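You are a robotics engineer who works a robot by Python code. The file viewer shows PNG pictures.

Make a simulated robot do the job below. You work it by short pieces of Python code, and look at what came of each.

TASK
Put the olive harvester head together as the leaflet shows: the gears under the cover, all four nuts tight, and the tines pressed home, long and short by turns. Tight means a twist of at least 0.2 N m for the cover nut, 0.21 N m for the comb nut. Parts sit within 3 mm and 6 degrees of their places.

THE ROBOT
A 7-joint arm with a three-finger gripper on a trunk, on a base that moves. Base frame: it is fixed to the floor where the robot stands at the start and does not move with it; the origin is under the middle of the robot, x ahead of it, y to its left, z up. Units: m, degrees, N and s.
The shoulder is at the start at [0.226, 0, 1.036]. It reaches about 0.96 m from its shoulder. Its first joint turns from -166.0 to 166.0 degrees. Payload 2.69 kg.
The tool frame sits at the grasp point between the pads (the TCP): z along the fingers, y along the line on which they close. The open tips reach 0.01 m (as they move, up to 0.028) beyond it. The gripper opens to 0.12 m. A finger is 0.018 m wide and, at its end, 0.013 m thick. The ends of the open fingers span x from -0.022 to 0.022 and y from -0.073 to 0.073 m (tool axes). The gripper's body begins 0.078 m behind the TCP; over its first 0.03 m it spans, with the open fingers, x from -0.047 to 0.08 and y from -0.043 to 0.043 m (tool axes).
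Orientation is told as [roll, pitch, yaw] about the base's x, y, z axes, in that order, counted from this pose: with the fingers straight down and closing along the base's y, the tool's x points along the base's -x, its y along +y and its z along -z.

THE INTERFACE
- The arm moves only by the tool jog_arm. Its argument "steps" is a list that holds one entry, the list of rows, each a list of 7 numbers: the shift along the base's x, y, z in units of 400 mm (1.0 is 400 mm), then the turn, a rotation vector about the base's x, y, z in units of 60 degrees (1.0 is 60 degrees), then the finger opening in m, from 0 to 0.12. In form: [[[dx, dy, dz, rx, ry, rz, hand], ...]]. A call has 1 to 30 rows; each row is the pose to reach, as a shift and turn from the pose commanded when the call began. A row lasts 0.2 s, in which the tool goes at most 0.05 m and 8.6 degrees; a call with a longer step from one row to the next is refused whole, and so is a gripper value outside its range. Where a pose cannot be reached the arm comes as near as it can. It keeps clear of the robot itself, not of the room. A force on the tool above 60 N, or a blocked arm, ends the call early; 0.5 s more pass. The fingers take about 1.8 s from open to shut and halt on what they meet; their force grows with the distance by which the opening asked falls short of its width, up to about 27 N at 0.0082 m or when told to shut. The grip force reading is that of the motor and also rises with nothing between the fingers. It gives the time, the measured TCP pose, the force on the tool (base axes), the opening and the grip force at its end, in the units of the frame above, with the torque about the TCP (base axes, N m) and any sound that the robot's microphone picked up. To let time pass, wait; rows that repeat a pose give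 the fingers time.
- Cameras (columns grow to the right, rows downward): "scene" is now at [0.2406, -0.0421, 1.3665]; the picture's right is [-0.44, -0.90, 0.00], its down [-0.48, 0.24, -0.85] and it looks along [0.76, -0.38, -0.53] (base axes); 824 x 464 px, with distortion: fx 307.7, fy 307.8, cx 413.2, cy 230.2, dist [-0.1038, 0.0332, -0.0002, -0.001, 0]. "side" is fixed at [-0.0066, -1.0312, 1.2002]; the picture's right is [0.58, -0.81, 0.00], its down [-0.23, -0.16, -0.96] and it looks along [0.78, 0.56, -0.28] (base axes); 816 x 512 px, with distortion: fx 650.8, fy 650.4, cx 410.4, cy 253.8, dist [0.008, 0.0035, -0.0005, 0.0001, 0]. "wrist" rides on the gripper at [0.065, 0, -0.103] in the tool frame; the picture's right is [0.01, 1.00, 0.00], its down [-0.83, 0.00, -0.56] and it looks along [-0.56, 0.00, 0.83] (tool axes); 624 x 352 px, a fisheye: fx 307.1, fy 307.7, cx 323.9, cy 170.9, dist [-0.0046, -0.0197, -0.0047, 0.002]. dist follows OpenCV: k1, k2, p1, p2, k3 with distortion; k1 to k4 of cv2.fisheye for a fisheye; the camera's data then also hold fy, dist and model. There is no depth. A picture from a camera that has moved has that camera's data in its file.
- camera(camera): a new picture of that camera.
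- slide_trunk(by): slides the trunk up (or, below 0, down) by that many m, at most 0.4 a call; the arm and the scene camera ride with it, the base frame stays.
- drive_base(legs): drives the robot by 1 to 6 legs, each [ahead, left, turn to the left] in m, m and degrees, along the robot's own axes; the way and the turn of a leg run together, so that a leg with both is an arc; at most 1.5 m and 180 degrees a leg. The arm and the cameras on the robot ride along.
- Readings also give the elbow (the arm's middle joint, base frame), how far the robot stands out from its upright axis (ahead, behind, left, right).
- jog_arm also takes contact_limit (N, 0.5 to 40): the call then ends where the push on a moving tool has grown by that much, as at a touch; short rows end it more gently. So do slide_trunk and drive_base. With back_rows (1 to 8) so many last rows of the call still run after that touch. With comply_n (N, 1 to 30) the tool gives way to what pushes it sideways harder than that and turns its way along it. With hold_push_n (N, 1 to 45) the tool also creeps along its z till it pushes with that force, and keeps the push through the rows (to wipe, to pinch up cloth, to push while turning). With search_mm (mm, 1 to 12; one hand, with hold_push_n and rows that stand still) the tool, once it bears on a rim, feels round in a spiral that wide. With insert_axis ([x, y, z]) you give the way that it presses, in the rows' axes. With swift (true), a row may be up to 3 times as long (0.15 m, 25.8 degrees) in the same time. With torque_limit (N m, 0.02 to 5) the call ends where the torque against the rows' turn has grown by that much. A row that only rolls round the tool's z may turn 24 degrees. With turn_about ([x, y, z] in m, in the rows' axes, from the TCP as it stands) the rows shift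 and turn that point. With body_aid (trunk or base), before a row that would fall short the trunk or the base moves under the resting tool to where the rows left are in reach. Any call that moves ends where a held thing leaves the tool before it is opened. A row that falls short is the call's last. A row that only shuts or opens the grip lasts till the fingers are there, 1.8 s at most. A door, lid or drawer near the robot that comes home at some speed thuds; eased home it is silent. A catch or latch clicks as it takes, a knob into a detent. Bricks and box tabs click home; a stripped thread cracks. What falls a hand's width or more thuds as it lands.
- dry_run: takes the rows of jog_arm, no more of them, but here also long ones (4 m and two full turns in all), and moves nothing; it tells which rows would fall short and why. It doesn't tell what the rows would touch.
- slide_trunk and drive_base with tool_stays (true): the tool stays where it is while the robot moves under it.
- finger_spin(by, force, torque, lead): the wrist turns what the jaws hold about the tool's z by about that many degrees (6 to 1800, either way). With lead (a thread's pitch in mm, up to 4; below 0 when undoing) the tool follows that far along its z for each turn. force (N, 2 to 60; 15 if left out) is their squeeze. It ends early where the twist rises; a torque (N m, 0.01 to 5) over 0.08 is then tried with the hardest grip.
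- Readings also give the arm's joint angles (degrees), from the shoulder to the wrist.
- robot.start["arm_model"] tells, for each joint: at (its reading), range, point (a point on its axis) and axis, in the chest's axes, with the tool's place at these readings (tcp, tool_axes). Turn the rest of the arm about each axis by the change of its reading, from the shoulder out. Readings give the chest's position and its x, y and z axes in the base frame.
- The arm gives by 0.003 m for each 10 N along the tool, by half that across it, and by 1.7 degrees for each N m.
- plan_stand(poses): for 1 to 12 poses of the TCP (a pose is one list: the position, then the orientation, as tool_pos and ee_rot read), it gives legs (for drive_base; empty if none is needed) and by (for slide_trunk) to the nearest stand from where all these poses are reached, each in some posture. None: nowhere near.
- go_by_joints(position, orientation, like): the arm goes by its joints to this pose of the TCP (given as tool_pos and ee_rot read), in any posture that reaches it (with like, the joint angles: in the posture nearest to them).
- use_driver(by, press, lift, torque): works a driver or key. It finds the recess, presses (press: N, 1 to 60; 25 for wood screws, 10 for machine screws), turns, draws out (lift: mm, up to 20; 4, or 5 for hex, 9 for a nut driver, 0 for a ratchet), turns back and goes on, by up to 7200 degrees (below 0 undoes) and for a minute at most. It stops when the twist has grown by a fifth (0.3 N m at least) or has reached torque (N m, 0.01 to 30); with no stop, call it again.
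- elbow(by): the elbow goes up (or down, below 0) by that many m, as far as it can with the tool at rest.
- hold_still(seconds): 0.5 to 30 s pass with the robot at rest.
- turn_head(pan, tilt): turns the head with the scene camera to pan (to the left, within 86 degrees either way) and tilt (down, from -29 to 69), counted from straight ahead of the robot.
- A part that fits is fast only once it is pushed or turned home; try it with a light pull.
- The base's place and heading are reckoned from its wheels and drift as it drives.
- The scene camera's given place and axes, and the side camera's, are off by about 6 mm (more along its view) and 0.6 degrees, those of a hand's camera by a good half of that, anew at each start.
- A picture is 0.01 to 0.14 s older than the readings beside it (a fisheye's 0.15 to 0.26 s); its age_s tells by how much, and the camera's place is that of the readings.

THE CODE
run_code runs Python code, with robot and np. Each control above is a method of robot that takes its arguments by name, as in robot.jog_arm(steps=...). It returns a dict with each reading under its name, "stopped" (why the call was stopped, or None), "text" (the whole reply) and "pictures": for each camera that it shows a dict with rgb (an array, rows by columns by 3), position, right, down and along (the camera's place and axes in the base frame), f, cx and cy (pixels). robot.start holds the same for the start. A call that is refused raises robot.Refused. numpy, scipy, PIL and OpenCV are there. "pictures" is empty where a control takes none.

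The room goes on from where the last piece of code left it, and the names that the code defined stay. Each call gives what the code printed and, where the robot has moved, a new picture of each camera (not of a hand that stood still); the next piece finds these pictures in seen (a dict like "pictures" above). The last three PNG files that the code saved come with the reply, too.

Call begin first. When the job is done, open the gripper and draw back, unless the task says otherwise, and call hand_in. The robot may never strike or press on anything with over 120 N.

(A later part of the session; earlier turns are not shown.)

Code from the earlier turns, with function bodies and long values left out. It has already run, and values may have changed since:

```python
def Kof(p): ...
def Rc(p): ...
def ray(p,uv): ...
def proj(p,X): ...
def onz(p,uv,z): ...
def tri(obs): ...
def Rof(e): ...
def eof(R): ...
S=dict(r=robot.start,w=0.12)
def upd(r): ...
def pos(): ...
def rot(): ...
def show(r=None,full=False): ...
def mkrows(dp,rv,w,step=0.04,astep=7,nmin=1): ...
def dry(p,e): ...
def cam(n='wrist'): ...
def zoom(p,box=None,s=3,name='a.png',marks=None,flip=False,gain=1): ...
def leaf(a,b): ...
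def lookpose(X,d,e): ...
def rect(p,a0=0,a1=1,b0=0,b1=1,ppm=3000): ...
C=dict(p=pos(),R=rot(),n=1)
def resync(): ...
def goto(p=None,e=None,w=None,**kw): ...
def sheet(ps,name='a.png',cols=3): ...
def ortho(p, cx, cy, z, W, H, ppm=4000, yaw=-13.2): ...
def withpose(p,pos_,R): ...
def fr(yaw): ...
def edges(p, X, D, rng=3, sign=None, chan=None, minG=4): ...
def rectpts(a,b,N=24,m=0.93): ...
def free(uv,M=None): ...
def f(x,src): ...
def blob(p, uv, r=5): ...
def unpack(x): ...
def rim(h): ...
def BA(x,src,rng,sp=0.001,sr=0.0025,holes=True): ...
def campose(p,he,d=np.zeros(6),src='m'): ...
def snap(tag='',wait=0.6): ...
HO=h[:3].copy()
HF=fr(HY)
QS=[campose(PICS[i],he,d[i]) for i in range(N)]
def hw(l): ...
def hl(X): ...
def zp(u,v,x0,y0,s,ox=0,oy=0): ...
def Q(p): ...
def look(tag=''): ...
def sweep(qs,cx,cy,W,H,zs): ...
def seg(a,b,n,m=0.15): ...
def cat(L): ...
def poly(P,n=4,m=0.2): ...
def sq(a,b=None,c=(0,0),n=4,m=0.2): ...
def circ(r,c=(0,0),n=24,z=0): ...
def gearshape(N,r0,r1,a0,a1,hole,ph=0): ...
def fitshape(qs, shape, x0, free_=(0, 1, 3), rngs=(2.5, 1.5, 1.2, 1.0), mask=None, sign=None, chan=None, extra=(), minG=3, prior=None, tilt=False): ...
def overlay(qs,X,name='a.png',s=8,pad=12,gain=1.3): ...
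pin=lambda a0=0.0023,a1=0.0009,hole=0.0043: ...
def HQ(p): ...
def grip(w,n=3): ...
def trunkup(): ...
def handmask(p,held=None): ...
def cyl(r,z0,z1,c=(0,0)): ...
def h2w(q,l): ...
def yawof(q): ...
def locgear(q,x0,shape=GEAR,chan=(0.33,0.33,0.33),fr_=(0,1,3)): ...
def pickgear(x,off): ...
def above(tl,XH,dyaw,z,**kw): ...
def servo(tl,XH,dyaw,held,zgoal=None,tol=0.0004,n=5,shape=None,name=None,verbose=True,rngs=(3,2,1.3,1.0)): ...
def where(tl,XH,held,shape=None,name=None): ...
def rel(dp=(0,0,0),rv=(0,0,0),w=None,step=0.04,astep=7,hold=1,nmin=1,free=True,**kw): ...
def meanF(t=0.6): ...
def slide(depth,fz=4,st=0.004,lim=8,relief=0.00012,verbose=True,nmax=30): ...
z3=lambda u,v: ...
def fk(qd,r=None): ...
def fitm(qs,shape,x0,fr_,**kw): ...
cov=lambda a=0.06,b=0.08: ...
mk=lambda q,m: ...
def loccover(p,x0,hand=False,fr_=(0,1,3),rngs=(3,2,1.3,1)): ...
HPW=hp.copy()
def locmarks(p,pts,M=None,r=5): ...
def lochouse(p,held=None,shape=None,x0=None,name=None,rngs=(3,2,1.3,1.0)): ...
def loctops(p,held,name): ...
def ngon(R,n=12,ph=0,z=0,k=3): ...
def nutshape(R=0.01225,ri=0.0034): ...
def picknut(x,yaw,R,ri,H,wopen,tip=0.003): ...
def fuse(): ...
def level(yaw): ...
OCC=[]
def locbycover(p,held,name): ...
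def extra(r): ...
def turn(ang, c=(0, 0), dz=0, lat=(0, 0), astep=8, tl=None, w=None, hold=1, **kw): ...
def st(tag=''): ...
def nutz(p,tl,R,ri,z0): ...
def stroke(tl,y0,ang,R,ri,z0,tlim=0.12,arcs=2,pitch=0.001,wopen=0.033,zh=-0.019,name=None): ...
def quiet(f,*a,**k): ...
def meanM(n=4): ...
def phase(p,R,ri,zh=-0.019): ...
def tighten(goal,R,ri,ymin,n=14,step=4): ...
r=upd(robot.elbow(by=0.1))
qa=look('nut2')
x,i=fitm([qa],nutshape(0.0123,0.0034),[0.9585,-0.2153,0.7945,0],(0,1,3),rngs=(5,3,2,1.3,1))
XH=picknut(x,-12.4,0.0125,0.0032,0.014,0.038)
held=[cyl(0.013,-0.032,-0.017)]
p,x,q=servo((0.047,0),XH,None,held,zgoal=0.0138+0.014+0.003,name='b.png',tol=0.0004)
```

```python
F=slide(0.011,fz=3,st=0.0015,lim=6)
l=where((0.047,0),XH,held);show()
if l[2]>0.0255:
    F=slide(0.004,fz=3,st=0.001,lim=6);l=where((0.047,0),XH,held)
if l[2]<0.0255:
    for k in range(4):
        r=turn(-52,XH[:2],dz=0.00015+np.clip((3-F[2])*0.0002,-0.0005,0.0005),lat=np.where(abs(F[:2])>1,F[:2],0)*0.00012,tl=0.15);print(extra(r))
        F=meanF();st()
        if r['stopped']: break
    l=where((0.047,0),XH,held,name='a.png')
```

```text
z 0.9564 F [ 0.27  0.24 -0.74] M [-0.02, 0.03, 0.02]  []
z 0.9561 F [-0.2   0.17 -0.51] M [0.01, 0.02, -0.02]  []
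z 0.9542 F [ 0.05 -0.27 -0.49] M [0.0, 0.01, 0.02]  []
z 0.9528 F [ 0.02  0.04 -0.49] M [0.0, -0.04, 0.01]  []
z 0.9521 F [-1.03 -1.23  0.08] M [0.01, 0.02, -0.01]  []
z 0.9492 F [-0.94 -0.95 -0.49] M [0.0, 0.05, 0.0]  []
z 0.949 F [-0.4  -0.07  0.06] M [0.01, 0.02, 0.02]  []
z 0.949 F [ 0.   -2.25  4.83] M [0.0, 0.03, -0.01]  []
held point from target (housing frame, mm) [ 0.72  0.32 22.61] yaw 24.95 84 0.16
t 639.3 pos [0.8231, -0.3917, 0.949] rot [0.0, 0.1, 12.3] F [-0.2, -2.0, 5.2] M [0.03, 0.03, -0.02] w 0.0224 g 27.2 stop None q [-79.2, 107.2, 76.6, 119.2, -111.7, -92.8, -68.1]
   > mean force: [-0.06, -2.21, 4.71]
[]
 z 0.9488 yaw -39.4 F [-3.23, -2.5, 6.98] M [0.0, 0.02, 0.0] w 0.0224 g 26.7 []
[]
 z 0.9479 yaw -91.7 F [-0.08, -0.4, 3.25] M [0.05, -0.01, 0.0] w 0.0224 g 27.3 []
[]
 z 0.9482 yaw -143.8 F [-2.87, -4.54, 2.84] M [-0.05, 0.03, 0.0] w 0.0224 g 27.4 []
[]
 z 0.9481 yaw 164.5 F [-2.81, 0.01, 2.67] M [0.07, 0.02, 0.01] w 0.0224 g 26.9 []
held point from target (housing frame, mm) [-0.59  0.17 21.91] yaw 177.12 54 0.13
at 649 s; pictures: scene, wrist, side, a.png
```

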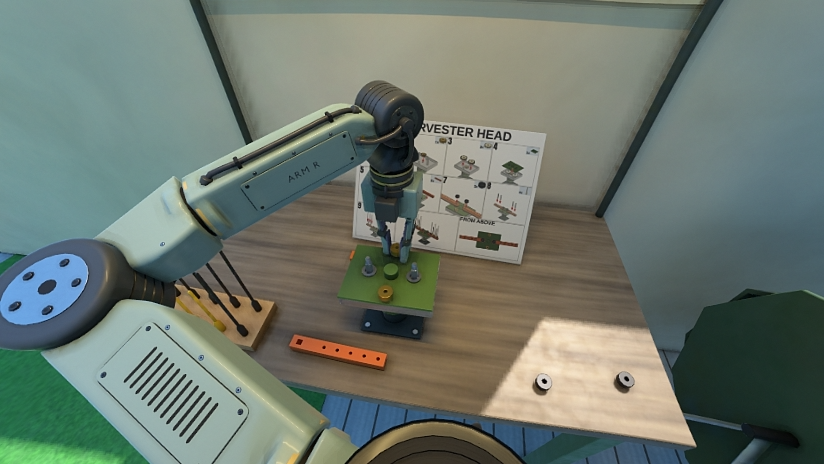

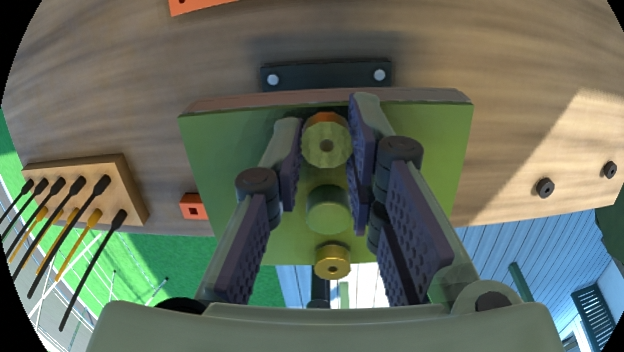

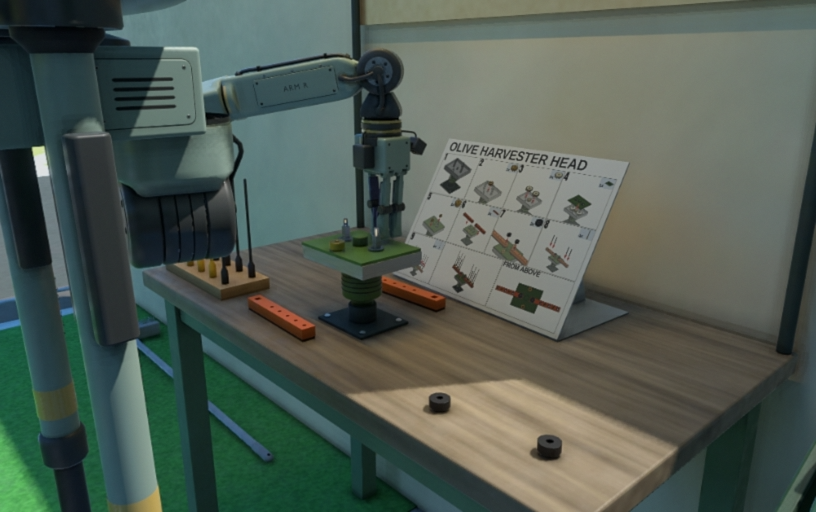

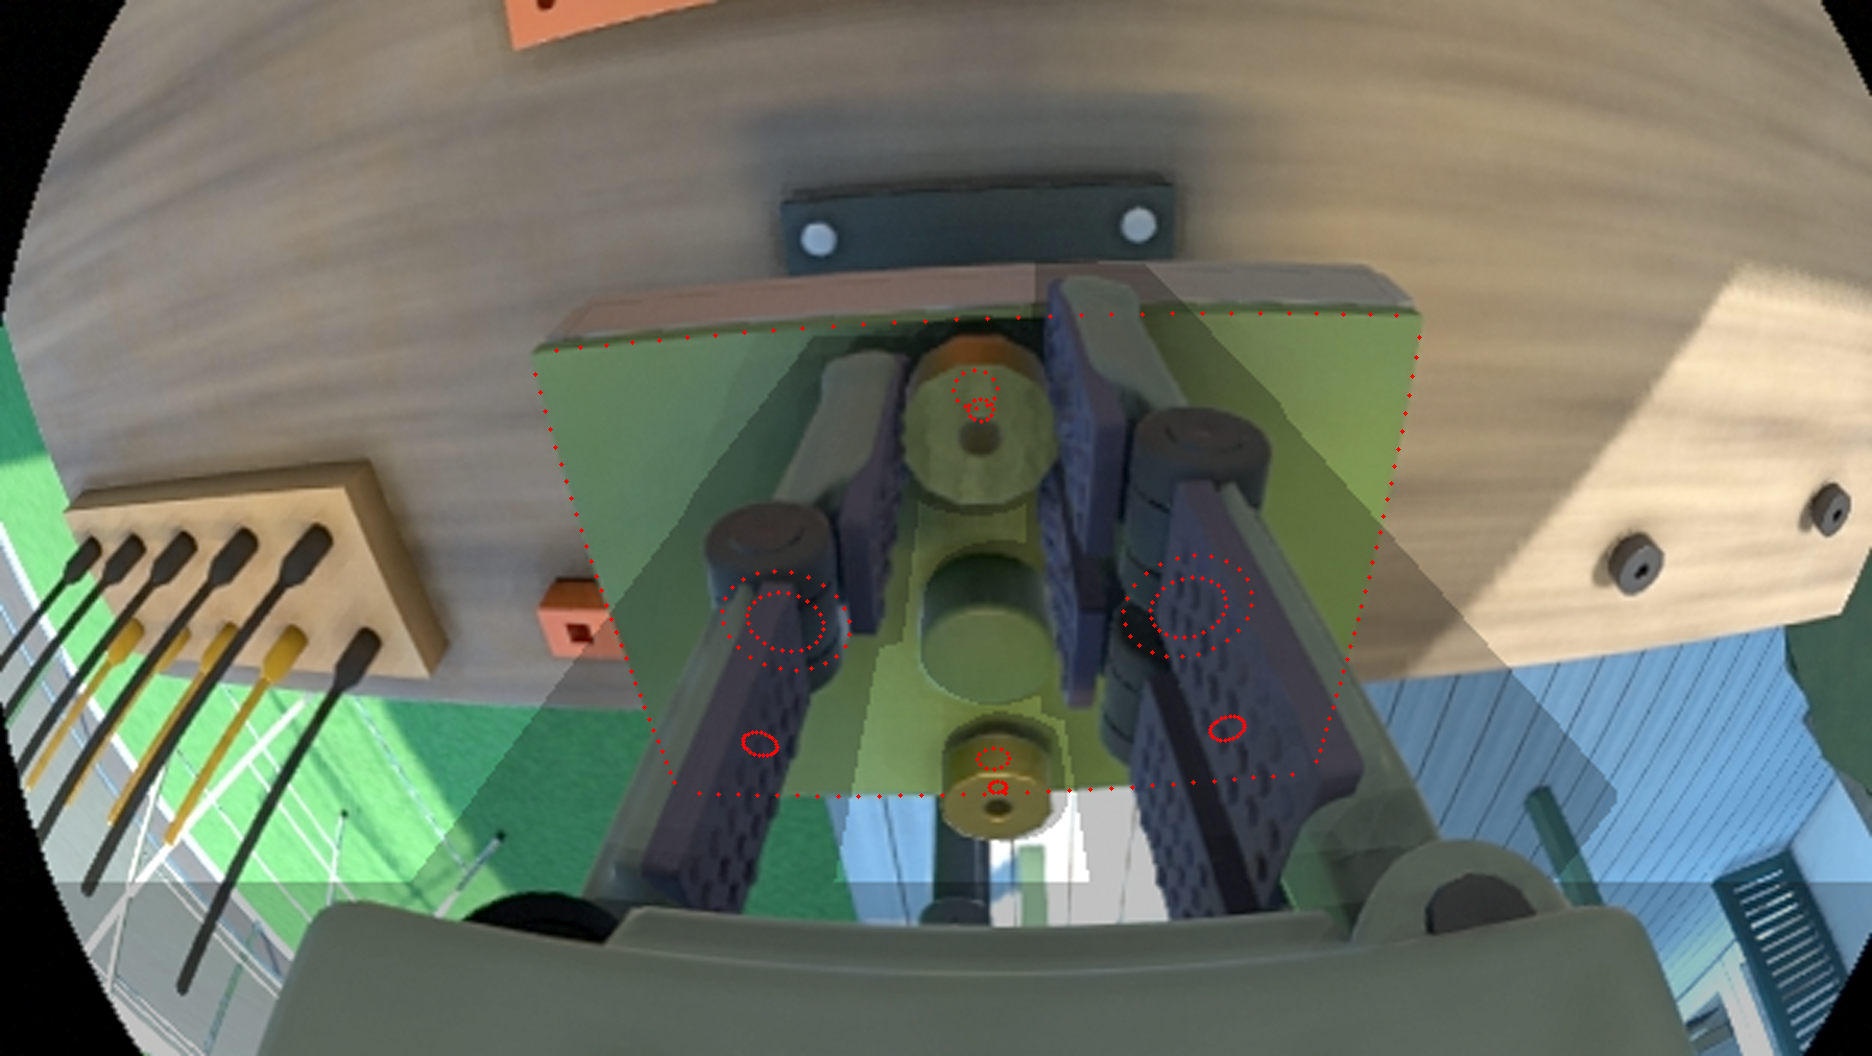

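```python
z=0.022
for k in range(10):
    (z,r),txt=quiet(stroke,(0.047,0),12,207,0.0125,0.0032,z,tlim=0.15,arcs=3,zh=-0.018,name='a.png')
    L=txt.split('\n');print(k,L[0],'|',L[-2] if not r['stopped'] else txt)
    if r['stopped']: break
```

```text
0 nut top 23.38 0.24 err [ 1.   -0.37 -0.13] |  turn z 0.9482 yaw 164.8 F [3.45, -2.11, 0.46] M [-0.03, -0.04, 0.03] w 0.0226 g 26.6 []
1 nut top 22.68 0.22 err [ 0.04 -0.44  0.34] |  turn z 0.9473 yaw 165.1 F [-0.27, -0.31, -0.13] M [-0.01, 0.01, -0.05] w 0.0223 g 26.5 []
2 nut top 22.14 0.19 err [0.66 0.55 0.41] |  turn z 0.9475 yaw 164.9 F [0.06, -3.04, -0.37] M [0.01, -0.08, 0.01] w 0.0223 g 26.5 []
3 nut top 21.56 0.26 err [-0.11  0.05  0.44] |  turn z 0.9471 yaw 165.0 F [-0.79, 4.03, -0.11] M [-0.03, 0.02, 0.02] w 0.0223 g 26.9 []
4 nut top 20.92 0.2 err [-0.33 -0.38  0.47] |  turn z 0.9461 yaw 164.9 F [-3.86, 0.87, 0.28] M [-0.05, 0.02, 0.04] w 0.0224 g 26.8 []
5 nut top 20.41 0.21 err [0.49 0.   0.39] |  turn z 0.9457 yaw 165.2 F [3.01, -0.59, 0.38] M [-0.03, -0.04, 0.05] w 0.0224 g 26.8 []
6 nut top 19.92 0.22 err [ 0.1  -0.28  0.51] | nut top 19.92 0.22 err [ 0.1  -0.28  0.51]
 grip z 0.9448 yaw 12.3 F [0.13, 0.6, 0.18] M [-0.01, 0.0, 0.03] w 0.0225 g 27.1 []
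 turn z 0.9448 yaw -1.1 F [-0.19, 0.15, 0.09] M [0.04, 0.0, -0.03] w 0.0225 g 26.7 []
['stopped in row 3: the torque grew by the amount asked; the commanded pose is now the measured one'] [0.01, 0.02, -0.11]
at 778 s; pictures: scene, wrist, side, a.png
```

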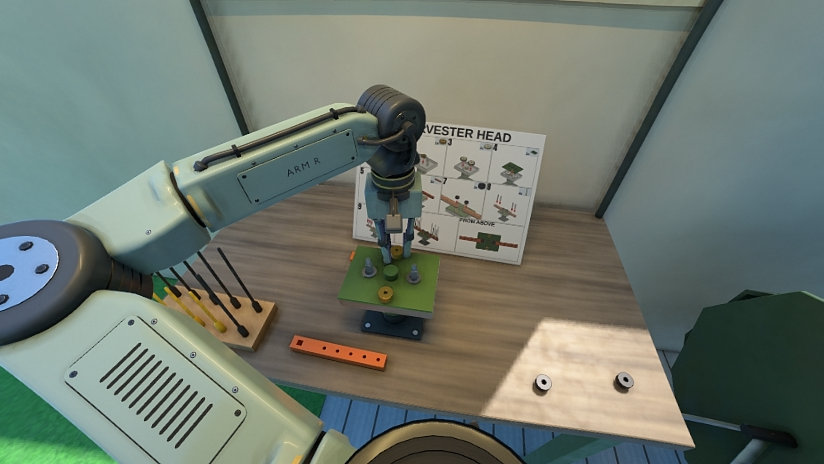

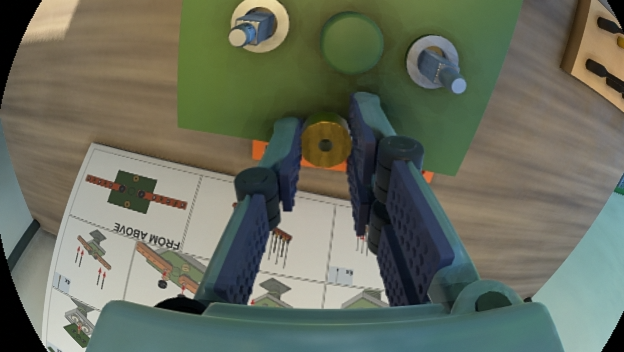

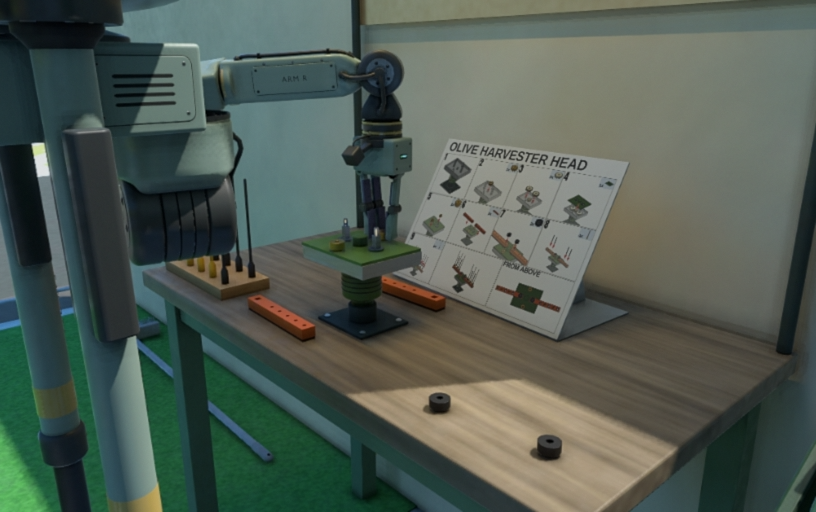

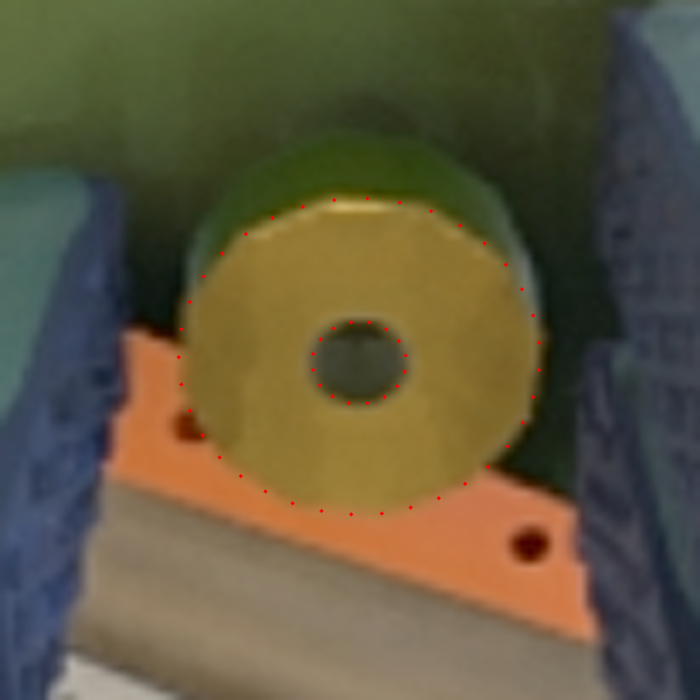

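```python
resync()
print(tighten(0.31,0.0125,0.0032,-195,n=32))
```

```text
yaw -4.4 Mz 0.18 then 0.09 F [2.66, 0.24, -8.65] w 0.0225 phase (np.float64(9.2), np.float64(0.1)) [] []
yaw -8.5 Mz 0.22 then 0.07 F [3.15, -0.19, -6.02] w 0.0225 phase (np.float64(8.1), np.float64(0.1)) [] []
yaw -12.5 Mz 0.22 then 0.07 F [-0.84, 2.57, -2.74] w 0.0225 phase (np.float64(7.3), np.float64(0.1)) [] []
yaw -16.5 Mz 0.18 then 0.08 F [-0.93, -0.16, -0.06] w 0.0225 phase (np.float64(7.7), np.float64(0.13)) [] []
yaw -20.5 Mz 0.25 then 0.06 F [-0.96, -0.23, 0.15] w 0.0225 phase (np.float64(8.0), np.float64(0.13)) [] []
yaw -25.1 Mz 0.11 then 0.12 F [-0.89, -0.41, -3.21] w 0.0225 phase (np.float64(9.2), np.float64(0.12)) [] []
yaw -28.4 Mz 0.18 then 0.09 F [-3.91, 0.32, -2.94] w 0.0225 phase (np.float64(9.6), np.float64(0.11)) [] []
yaw -32.4 Mz 0.17 then 0.14 F [-1.0, 0.09, 0.02] w 0.0225 phase (np.float64(9.1), np.float64(0.11)) [] []
yaw -36.2 Mz 0.24 then 0.16 F [-1.12, -3.1, -2.53] w 0.0225 phase (np.float64(10.6), np.float64(0.11)) [] []
yaw -40.7 Mz 0.27 then 0.09 F [-0.56, 0.14, -0.01] w 0.0225 phase (np.float64(10.2), np.float64(0.13)) [] []
yaw -44.7 Mz 0.32 then 0.09 F [-1.16, -0.06, -0.38] w 0.0225 phase (np.float64(8.9), np.float64(0.15)) [] []
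yaw -48.4 Mz 0.28 then 0.1 F [-0.05, 0.62, 0.21] w 0.0225 phase (np.float64(10.2), np.float64(0.13)) [] []
yaw -52.4 Mz 0.27 then 0.13 F [-0.58, -0.23, -0.25] w 0.0225 phase (np.float64(10.3), np.float64(0.12)) [] []
yaw -56.9 Mz 0.14 then 0.1 F [-3.16, 0.42, -2.87] w 0.0225 phase (np.float64(9.3), np.float64(0.1)) [] []
yaw -60.7 Mz 0.2 then 0.1 F [-1.3, -3.2, 0.17] w 0.0225 phase (np.float64(14.4), np.float64(0.07)) [] []
yaw -64.5 Mz 0.25 then 0.13 F [0.03, -2.74, -0.45] w 0.0225 phase (np.float64(18.0), np.float64(0.09)) [] []
yaw -68.4 Mz 0.22 then 0.11 F [-0.25, -0.17, 0.37] w 0.0225 phase (np.float64(19.3), np.float64(0.12)) [] []
yaw -72.7 Mz 0.14 then 0.15 F [-0.1, 0.0, 2.62] w 0.0225 phase (np.float64(21.9), np.float64(0.12)) [] []
yaw -76.3 Mz 0.17 then 0.16 F [-1.89, 3.25, 0.22] w 0.0225 phase (np.float64(25.3), np.float64(0.08)) [] []
yaw -80.5 Mz 0.23 then 0.11 F [-0.05, 0.46, -0.27] w 0.0225 phase (np.float64(28.7), np.float64(0.07)) [] []
yaw -84.5 Mz 0.22 then 0.14 F [0.14, 0.03, 0.1] w 0.0225 phase (np.float64(2.0), np.float64(0.11)) [] []
yaw -88.6 Mz 0.21 then 0.06 F [0.18, 0.14, -0.1] w 0.0225 phase (np.float64(5.1), np.float64(0.07)) [] []
yaw -92.4 Mz 0.2 then 0.12 F [0.16, 3.82, 2.43] w 0.0225 phase (np.float64(12.5), np.float64(0.04)) [] []
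yaw -96.3 Mz 0.2 then 0.1 F [2.98, 3.09, 0.24] w 0.0225 phase (np.float64(13.4), np.float64(0.09)) [] []
yaw -100.5 Mz 0.17 then 0.13 F [0.44, 2.99, -0.07] w 0.0225 phase (np.float64(17.1), np.float64(0.11)) [] []
yaw -104.3 Mz 0.18 then 0.11 F [0.74, 2.73, -0.3] w 0.0225 phase (np.float64(17.5), np.float64(0.09)) [] []
yaw -108.6 Mz 0.28 then 0.14 F [3.13, 0.24, -2.68] w 0.0225 phase (np.float64(21.0), np.float64(0.09)) [] []
yaw -112.4 Mz 0.31 then 0.13 F [3.1, -2.34, -0.19] w 0.0225 phase (np.float64(23.9), np.float64(0.11)) [] []
yaw -116.3 Mz 0.29 then 0.19 F [0.35, -2.81, 0.04] w 0.0225 phase (np.float64(24.1), np.float64(0.06)) [] []
yaw -120.3 Mz 0.35 then 0.13 F [0.16, -1.03, 0.1] w 0.0225 phase (np.float64(26.9), np.float64(0.12)) [] []
True
at 832 s; pictures: scene, wrist, side
```

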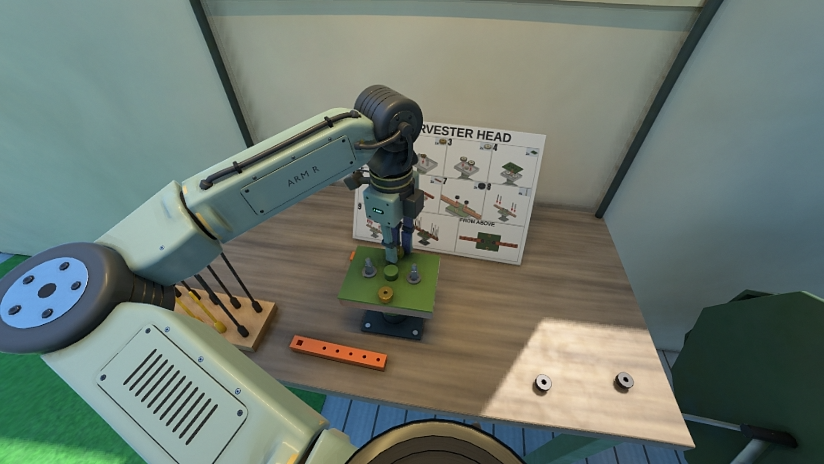

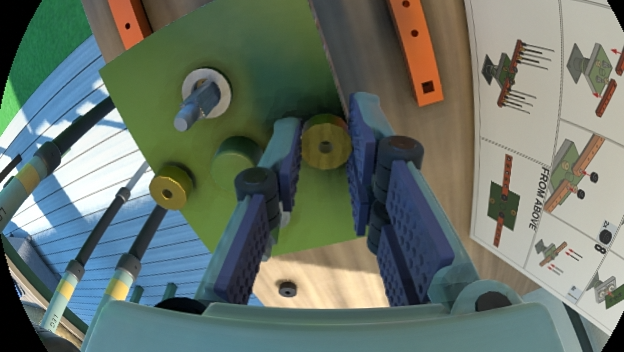

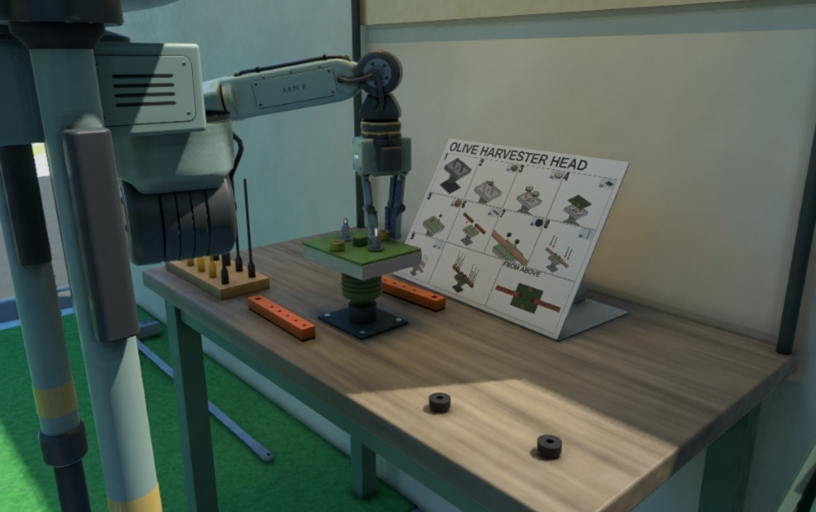

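```python
def regrip(tl,yaw,R,ri,z0,zh=-0.017,wopen=0.034):
    grip(wopen,2);resync();C['n']=4
    turn((yaw-eof(C['R'])[2]+180)%360-180,(0,0.0006))
    for k in range(4):
        p=snap('nut');z,x,q,j=nutz(p,tl,R,ri,z0)
        e=x[:3]+fr(x[3])@[tl[0],tl[1],z]-h2w(q,[0,0.0006,zh]);ph=phase(p,R,ri,zh-e[2]*-1)[0]
        if (np.hypot(*e[:2])<0.0007 and abs(e[2])<0.001 and abs(ph-15)<3) or k==3: break
        rel(e*0.7,(0,0,ph-15 if abs(ph-15)>=3 else 0),free=False)
    print('top',z*1000,'err',e*1000,'phase',ph)
    grip(0.0,2);meanF();st('grip');print(phase(snap(),R,ri))
regrip((0.047,0),-90,0.0125,0.0032,0.0197)
tighten(0.33,0.0125,0.0032,-195,n=5,step=3)
grip(0.034,2);resync();C['n']=4
show(rel((0,0,0.06),step=0.015))
XH=np.array([0,0.0006,-0.017,0])
goto([0.78,-0.38,1.005],-13)
show(above((-0.047,0),XH,90,0.99));trunkup()
OCC[:]=[cyl(0.0135,0.004,0.0195,(s*0.047,0))@HF.T+HO for s in (-1,1)]
p,x,q=servo((-0.047,0),XH,None,None,zgoal=0.036,tol=0.001,n=3)
rel((0,0,-0.016),step=0.004,contact_limit=4)
regrip((-0.047,0),77,0.0125,0.0032,0.0197)
tighten(0.33,0.0125,0.0032,-35,n=5,step=3)
```

```text
top 19.59511323570662 err [-0.4746  0.4622 -0.1658] phase 15.2
grip z 0.9445 yaw -81.5 F [-2.08, -0.32, 0.25] M [0.0, 0.04, -0.04] w 0.0222 g 27.2 []
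(np.float64(18.2), np.float64(0.07))
yaw -84.2 Mz 0.21 then 0.12 F [-0.27, 3.22, 0.0] w 0.0222 phase (np.float64(20.0), np.float64(0.11)) [] []
yaw -87.3 Mz 0.25 then 0.14 F [0.05, -0.55, 2.6] w 0.0222 phase (np.float64(19.5), np.float64(0.12)) [] []
yaw -90.1 Mz 0.22 then 0.12 F [0.08, 2.99, -0.1] w 0.0222 phase (np.float64(20.9), np.float64(0.14)) [] []
yaw -93.3 Mz 0.26 then 0.14 F [-0.49, 0.44, 2.43] w 0.0222 phase (np.float64(21.7), np.float64(0.11)) [] []
yaw -95.9 Mz 0.22 then 0.17 F [3.35, 1.37, 0.32] w 0.0222 phase (np.float64(23.1), np.float64(0.09)) [] []
t 849.5 pos [0.8185, -0.3923, 1.0058] rot [0.4, 0.2, -96.8] F [1.4, -0.2, 1.1] M [0.01, -0.01, 0.03] w 0.0334 g 0.2 stop None q [-77.9, 106.8, 68.0, 115.7, -114.7, -101.3, 40.1]
   > joints allow a turn about the tool's z of: [130.0, -40.0]
t 855.5 pos [0.732, -0.3704, 0.9915] rot [-0.4, -0.2, 77.6] F [-0.7, 0.3, -0.3] M [0.0, -0.01, 0.0] w 0.0334 g 0.1 stop None q [-94.1, 110.2, 63.7, 131.2, -121.9, -94.7, -133.9]
   > joints allow a turn about the tool's z of: [310.0, -10.0]
0 err [ -1.46  -2.41 -30.55] 0 house [ 0.6 -0.9 -0.4] 79 0.12
1 err [0.63 0.74 0.57] 0 house [-0.1  0.7 -0.5] 89 0.21
top 19.611882474082076 err [ 0.5912 -0.1168  0.1059] phase 15.5
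grip z 0.9454 yaw 81.4 F [2.55, -0.49, 0.43] M [-0.05, -0.04, 0.0] w 0.0229 g 27.0 []
(np.float64(14.9), np.float64(0.18))
yaw 78.7 Mz 0.21 then 0.11 F [0.36, -0.22, -0.03] w 0.0229 phase (np.float64(16.8), np.float64(0.17)) [] []
yaw 76.1 Mz 0.21 then 0.13 F [3.07, -0.67, -0.57] w 0.0229 phase (np.float64(19.4), np.float64(0.15)) [] []
yaw 73.0 Mz 0.21 then 0.08 F [0.06, -3.58, 2.67] w 0.0229 phase (np.float64(22.0), np.float64(0.16)) [] []
yaw 69.8 Mz 0.13 then 0.08 F [0.93, -3.35, -0.27] w 0.0229 phase (np.float64(23.7), np.float64(0.13)) [] []
yaw 66.7 Mz 0.12 then 0.03 F [-0.69, 0.09, -3.08] w 0.0229 phase (np.float64(26.4), np.float64(0.13)) [] []
at 873 s; pictures: scene, wrist, side
```

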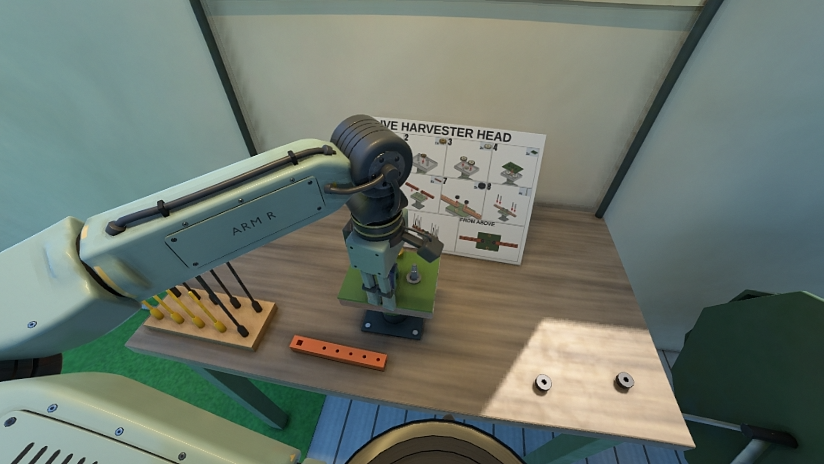

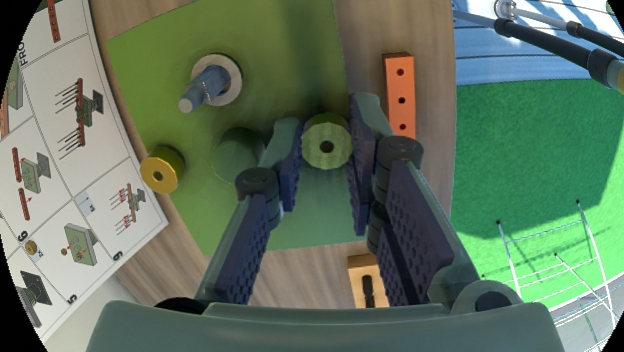

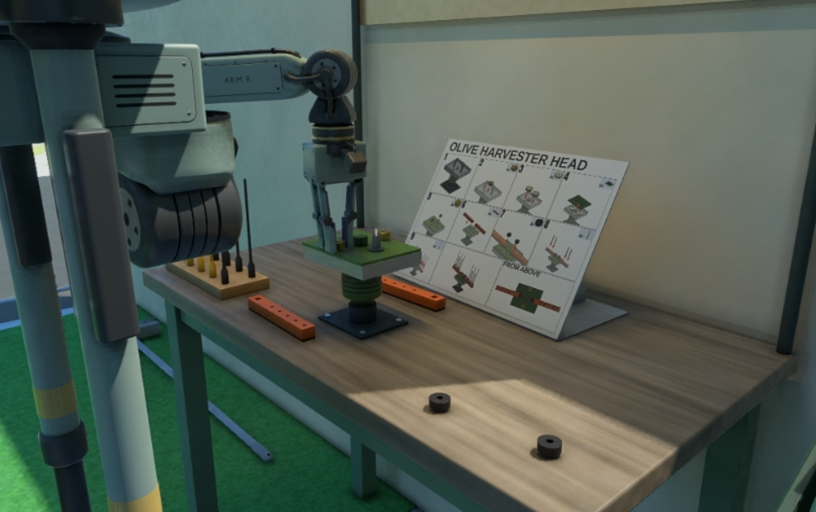

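```python
ph0=phase(snap(),0.0125,0.0032);y0=S['r']['ee_rot'][2]
r=upd(robot.finger_spin(by=30,force=60,torque=0.3,lead=1.0));show(r,True);S['w']=r['width'];resync()
p=snap();print(ph0,y0,phase(p,0.0125,0.0032),S['r']['ee_rot'][2])
```

```text
t: 886.2
tool_pos: [0.7296, -0.3724, 0.9485]
ee_rot: [0.2, -0.1, 44.6]
contact_force: [-0.8, 0.4, 0.7]
mean force: [-0.04, -0.12, 0.08]
moment: [0.01, -0.01, -0.01]
width: 0.0341
grasp_force: 0.1
joint angles: [-90.5, 100.9, 67.0, 134.9, -114.2, -98.2, -106.0]
elbow: [0.5315, -0.0801, 1.1229]
trunk travel left (down, up): [-0.615, -0.002]
robot x, y, heading: [0.2061, -0.3592, -13.2]
stands out: [0.566, 0.306, 0.424, 0.306]
chest position: [0.3273, -0.3894, 1.0378]
chest axes: [[0.9738, -0.2272, 0.0], [0.2272, 0.9738, 0.0], [0.0, 0.0, 1.0]]
head pan, tilt: [10.1, 44.9]
fingers rolled: 17.0
strokes: 2
stopped: the twist at the wrist rose to the torque asked for
(np.float64(26.4), np.float64(0.14)) 66.7 (np.float64(5.2), np.float64(0.13)) 44.6
at 887 s; pictures: scene, wrist, side
```

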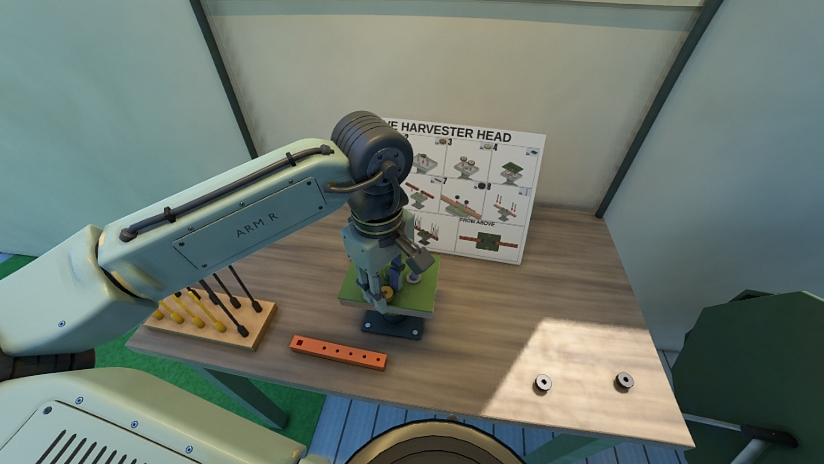

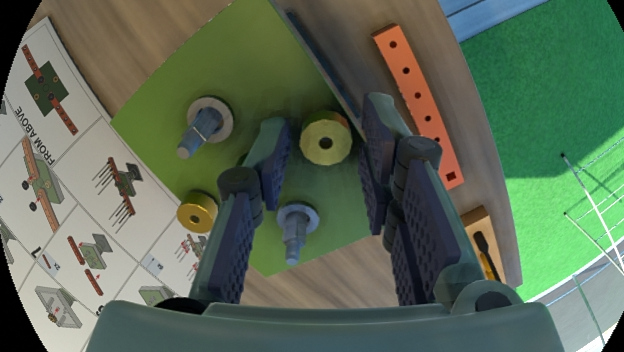

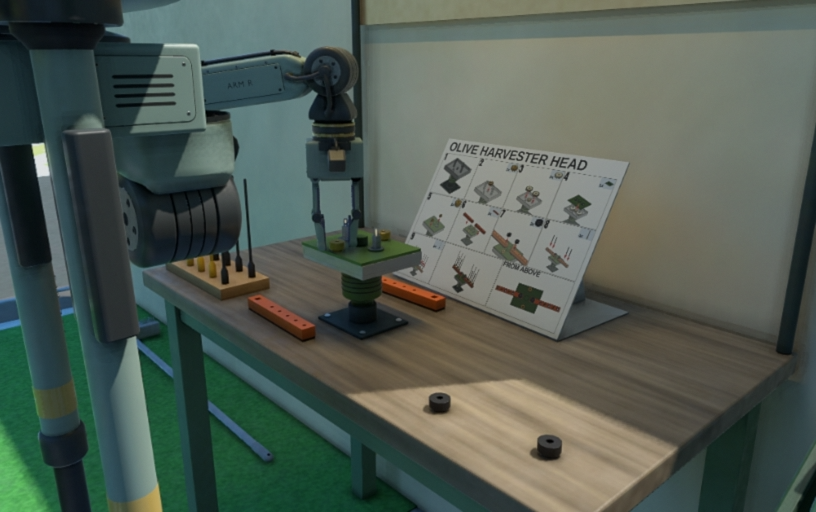

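```python
C['n']=4
show(rel((0,0,0.055),step=0.015))
goto([0.78,-0.38,1.003],-13)
show(above((0.047,0),XH,-65,0.99));trunkup()
p,x,q=servo((0.047,0),XH,None,None,zgoal=0.036,tol=0.001,n=3)
rel((0,0,-0.016),step=0.004,contact_limit=4)
regrip((0.047,0),-78,0.0125,0.0032,0.0197)
def spincheck(tq,R,ri,by=40,lead=1.0):
    ph0=phase(snap(),R,ri)[0];y0=S['r']['ee_rot'][2]
    r=upd(robot.finger_spin(by=by,force=60,torque=tq,lead=lead));print(extra(r));S['w']=r['width'];resync();C['n']=2
    p=snap();ph=phase(p,R,ri)[0];print('nut turned (mod 30)',(ph0+y0-ph-S['r']['ee_rot'][2])%30,'yaw',y0,S['r']['ee_rot'][2]);return r
r=spincheck(0.3,0.0125,0.0032)
```

```text
t 888.8 pos [0.7314, -0.3731, 1.0038] rot [0.2, -0.1, 44.6] F [0.8, 0.2, 0.1] M [0.02, 0.03, 0.0] w 0.0341 g 0.1 stop None q [-89.4, 104.2, 60.0, 129.9, -120.9, -102.6, -105.5]
   > joints allow a turn about the tool's z of: [280.0, -30.0]
t 893.4 pos [0.8223, -0.3921, 0.989] rot [0.0, 0.2, -77.8] F [0.4, -0.3, -0.1] M [-0.02, 0.03, 0.06] w 0.0341 g 0.1 stop None q [-77.2, 104.6, 69.0, 116.1, -112.7, -101.7, 20.7]
   > joints allow a turn about the tool's z of: [150.0, -60.0]
0 err [ -0.52  -0.52 -28.47] 0 house [-0.4  0.2 -0.5] 87 0.1
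1 err [ 0.26 -0.31 -0.38] 0 house [ 0.2 -0.5 -0.1] 82 0.1
top 19.650438706482753 err [-0.3877 -0.39    0.1874] phase 14.8
grip z 0.9459 yaw -84.8 F [-1.08, -0.39, 0.14] M [0.02, 0.0, 0.02] w 0.0225 g 26.7 []
(np.float64(15.9), np.float64(0.07))
['fingers rolled: 40.0', 'strokes: 2']
nut turned (mod 30) 4.3999999999999915 yaw -84.8 -110.5
at 918 s; pictures: scene, wrist, side
```

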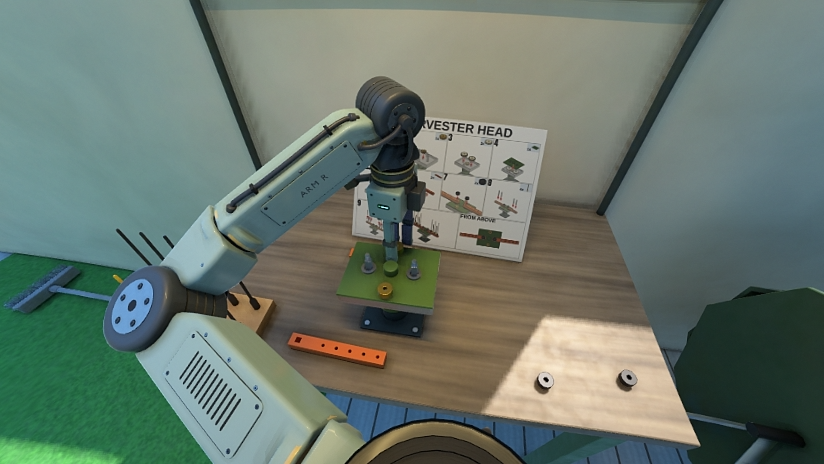

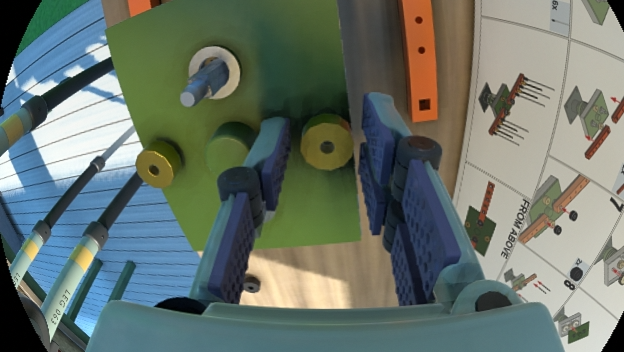

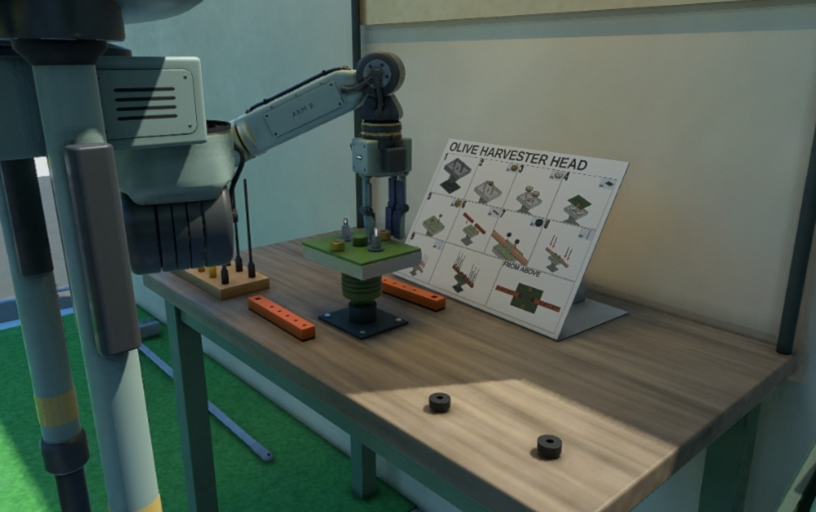

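```python
print(S['r']['elbow'],S['r']['trunk travel left (down, up)'])
rel((0,0,0.02),step=0.01);trunkup();r=upd(robot.elbow(by=0.08));print(r['elbow'])
p,x,q=servo((0.047,0),XH,None,None,zgoal=0.036,tol=0.001,n=3)
rel((0,0,-0.016),step=0.004,contact_limit=4)
regrip((0.047,0),-78,0.0125,0.0032,0.0197)
for k in range(5):
    meanF(1.5);m0=S['r']['moment'][2]
    r=turn(-10,(0,0.0006),astep=2,tl=0.27,hold=0);ex=extra(r)
    p=snap('t');print('m0',m0,'yaw',r['ee_rot'][2],'Mz',r['moment'][2],'F',S['r']['mean force'],'phase',phase(p,0.0125,0.0032),ex)
    if r['stopped']: resync();break
```

```text
[0.6415, -0.1202, 1.0252] [-0.604, 0.009]
trunk [-0.613, 0.0] None
[0.6031, -0.1146, 1.1282]
0 err [-0.01  0.74 -4.54] 0 house [ 0.1 -0.3  0.1] 83 0.14
1 err [-0.02 -0.31 -0.31] 0 house [ 0.7 -0.  -0.4] 87 0.16
top 19.678787132767717 err [-0.2625  0.3205  0.1682] phase 16.8
grip z 0.9445 yaw -88.0 F [-1.24, -0.22, 0.35] M [0.0, -0.05, -0.03] w 0.0225 g 26.0 []
(np.float64(17.3), np.float64(0.1))
m0 0.0 yaw -97.4 Mz 0.24 F [-0.42, 0.73, -0.05] phase (np.float64(21.9), np.float64(0.08)) []
m0 0.09 yaw -107.4 Mz 0.22 F [0.03, 0.09, -0.2] phase (np.float64(2.0), np.float64(0.09)) []
m0 0.1 yaw -117.3 Mz 0.16 F [2.97, 2.26, -0.37] phase (np.float64(14.8), np.float64(0.09)) []
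m0 0.11 yaw -127.4 Mz 0.28 F [3.45, 0.16, -0.19] phase (np.float64(22.6), np.float64(0.12)) []
m0 0.1 yaw -130.0 Mz -0.17 F [0.03, 0.14, -0.28] phase (np.float64(22.1), np.float64(0.11)) ['stopped in row 3: the torque grew by the amount asked; the commanded pose is now the measured one']
at 949 s; pictures: scene, wrist, side
```

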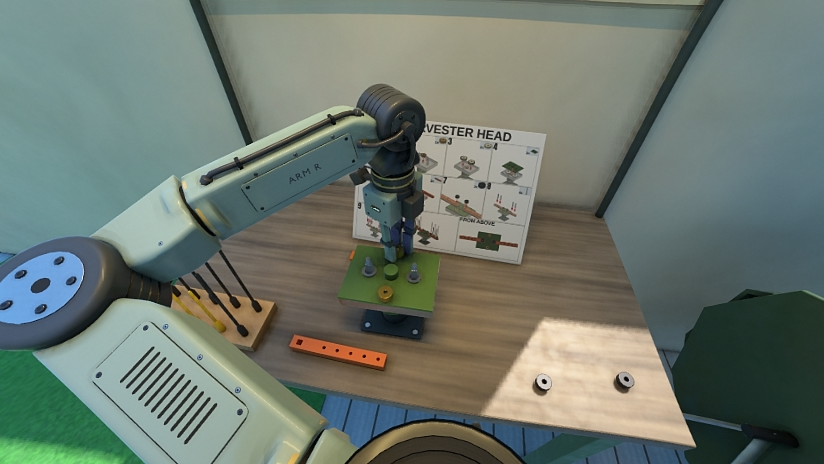

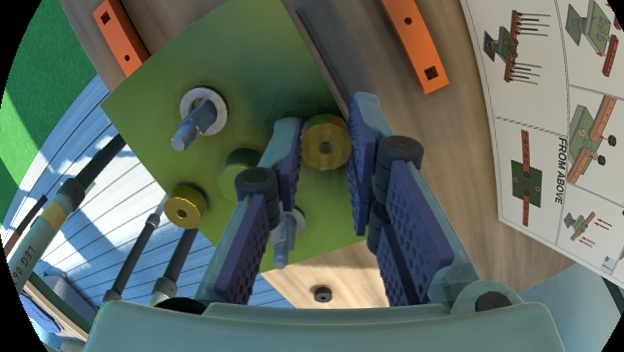

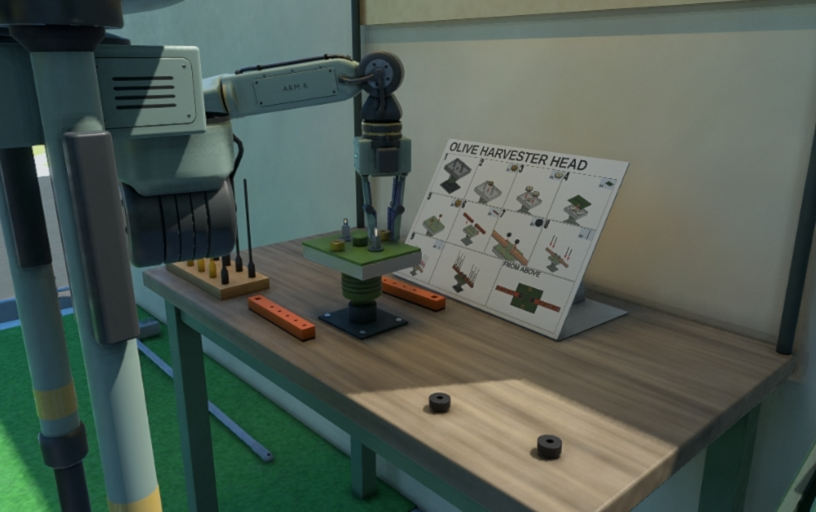

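```python
grip(0.034,2);resync();C['n']=4
show(rel((0,0,0.07),step=0.015))
def combshape(a=0.012,e0=0.012,e1=0.163,d0=0.047,s=0.0053,rh=0.003):
    # origin: square hole; +x toward the tine holes
    X,D=poly([(e1,-a),(e1,a),(-e0,a),(-e0,-a)],6,0.15)
    L=[seg((e1,-a,0),(e1,a,0),6),seg((e1,a,0),(-e0,a,0),30,0.03),seg((-e0,a,0),(-e0,-a,0),6),seg((-e0,-a,0),(e1,-a,0),30,0.03)]
    X,D=sq(s,n=5);L.append((X,-D))
    for k in range(5):
        X,D=circ(rh,(d0+0.026*k,0),n=10);L.append((X,-D))
    return cat(L)
u1=(HPW[0]-HPW[4])/np.linalg.norm(HPW[0]-HPW[4]);u2=(HPW[5]-HPW[8])/np.linalg.norm(HPW[5]-HPW[8])
c1=np.r_[HPW[4]-0.047*u1,np.degrees(np.arctan2(u1[1],u1[0]))];c2=np.r_[HPW[8]-0.073*u2,np.degrees(np.arctan2(u2[1],u2[0]))]
print(c1,c2)
for q in (QS[3],QS[4],QS[6]):
    x,i=fitm([q],combshape,c1,(0,1,3,4,5,6,7,8,9),extra=(0.012,0.012,0.163,0.047,0.0053,0.003),rngs=(3,2,1.3,1))
a=zoom(QS[4],(300,5,500,75),9,marks=None)
overlay([QS[6]],i['X'],'b.png')
for q in (QS[14],QS[15],QS[16]):
    x2,i=fitm([q],combshape,c2,(0,1,3,4,5,6,7,8,9),extra=x[4:],rngs=(3,2,1.3,1))
print(hl(x[:3]),hl(x2[:3]))
```

```text
t 951.3 pos [0.8219, -0.3904, 1.0155] rot [0.0, 0.6, -129.7] F [0.0, -0.7, 0.7] M [0.04, 0.0, -0.02] w 0.0338 g 0.0 stop None q [-76.9, 105.9, 66.3, 114.3, -114.4, -104.0, 72.9]
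   > joints allow a turn about the tool's z of: [100.0, -50.0]
[   0.7104   -0.2038    0.8025 -104.6078] [ 0.8962 -0.4427  0.8025 79.7112]
fit [   0.7111   -0.2009    0.8025 -104.5803    0.012     0.0051    0.1666    0.0498    0.0051    0.0029] 140 142 0.08
fit [   0.7111   -0.201     0.8025 -104.5846    0.012     0.0052    0.167     0.0498    0.0051    0.0029] 140 142 0.08
fit [   0.7111   -0.201     0.8025 -104.569     0.012     0.0052    0.1668    0.0498    0.0051    0.0029] 140 142 0.09
fit [ 0.8957 -0.4457  0.8025 79.7374  0.0119  0.0053  0.1669  0.0499  0.0052  0.0026] 140 142 0.08
fit [ 0.8958 -0.4456  0.8025 79.7474  0.0121  0.005   0.1669  0.0498  0.005   0.0026] 140 142 0.06
fit [ 0.8957 -0.4454  0.8025 79.7354  0.0121  0.0051  0.1667  0.0496  0.0051  0.0027] 140 142 0.06
[-0.103   0.1619 -0.1056] [ 0.1304 -0.0364 -0.1055]
at 951 s; pictures: scene, wrist, side, a.png, b.png
```

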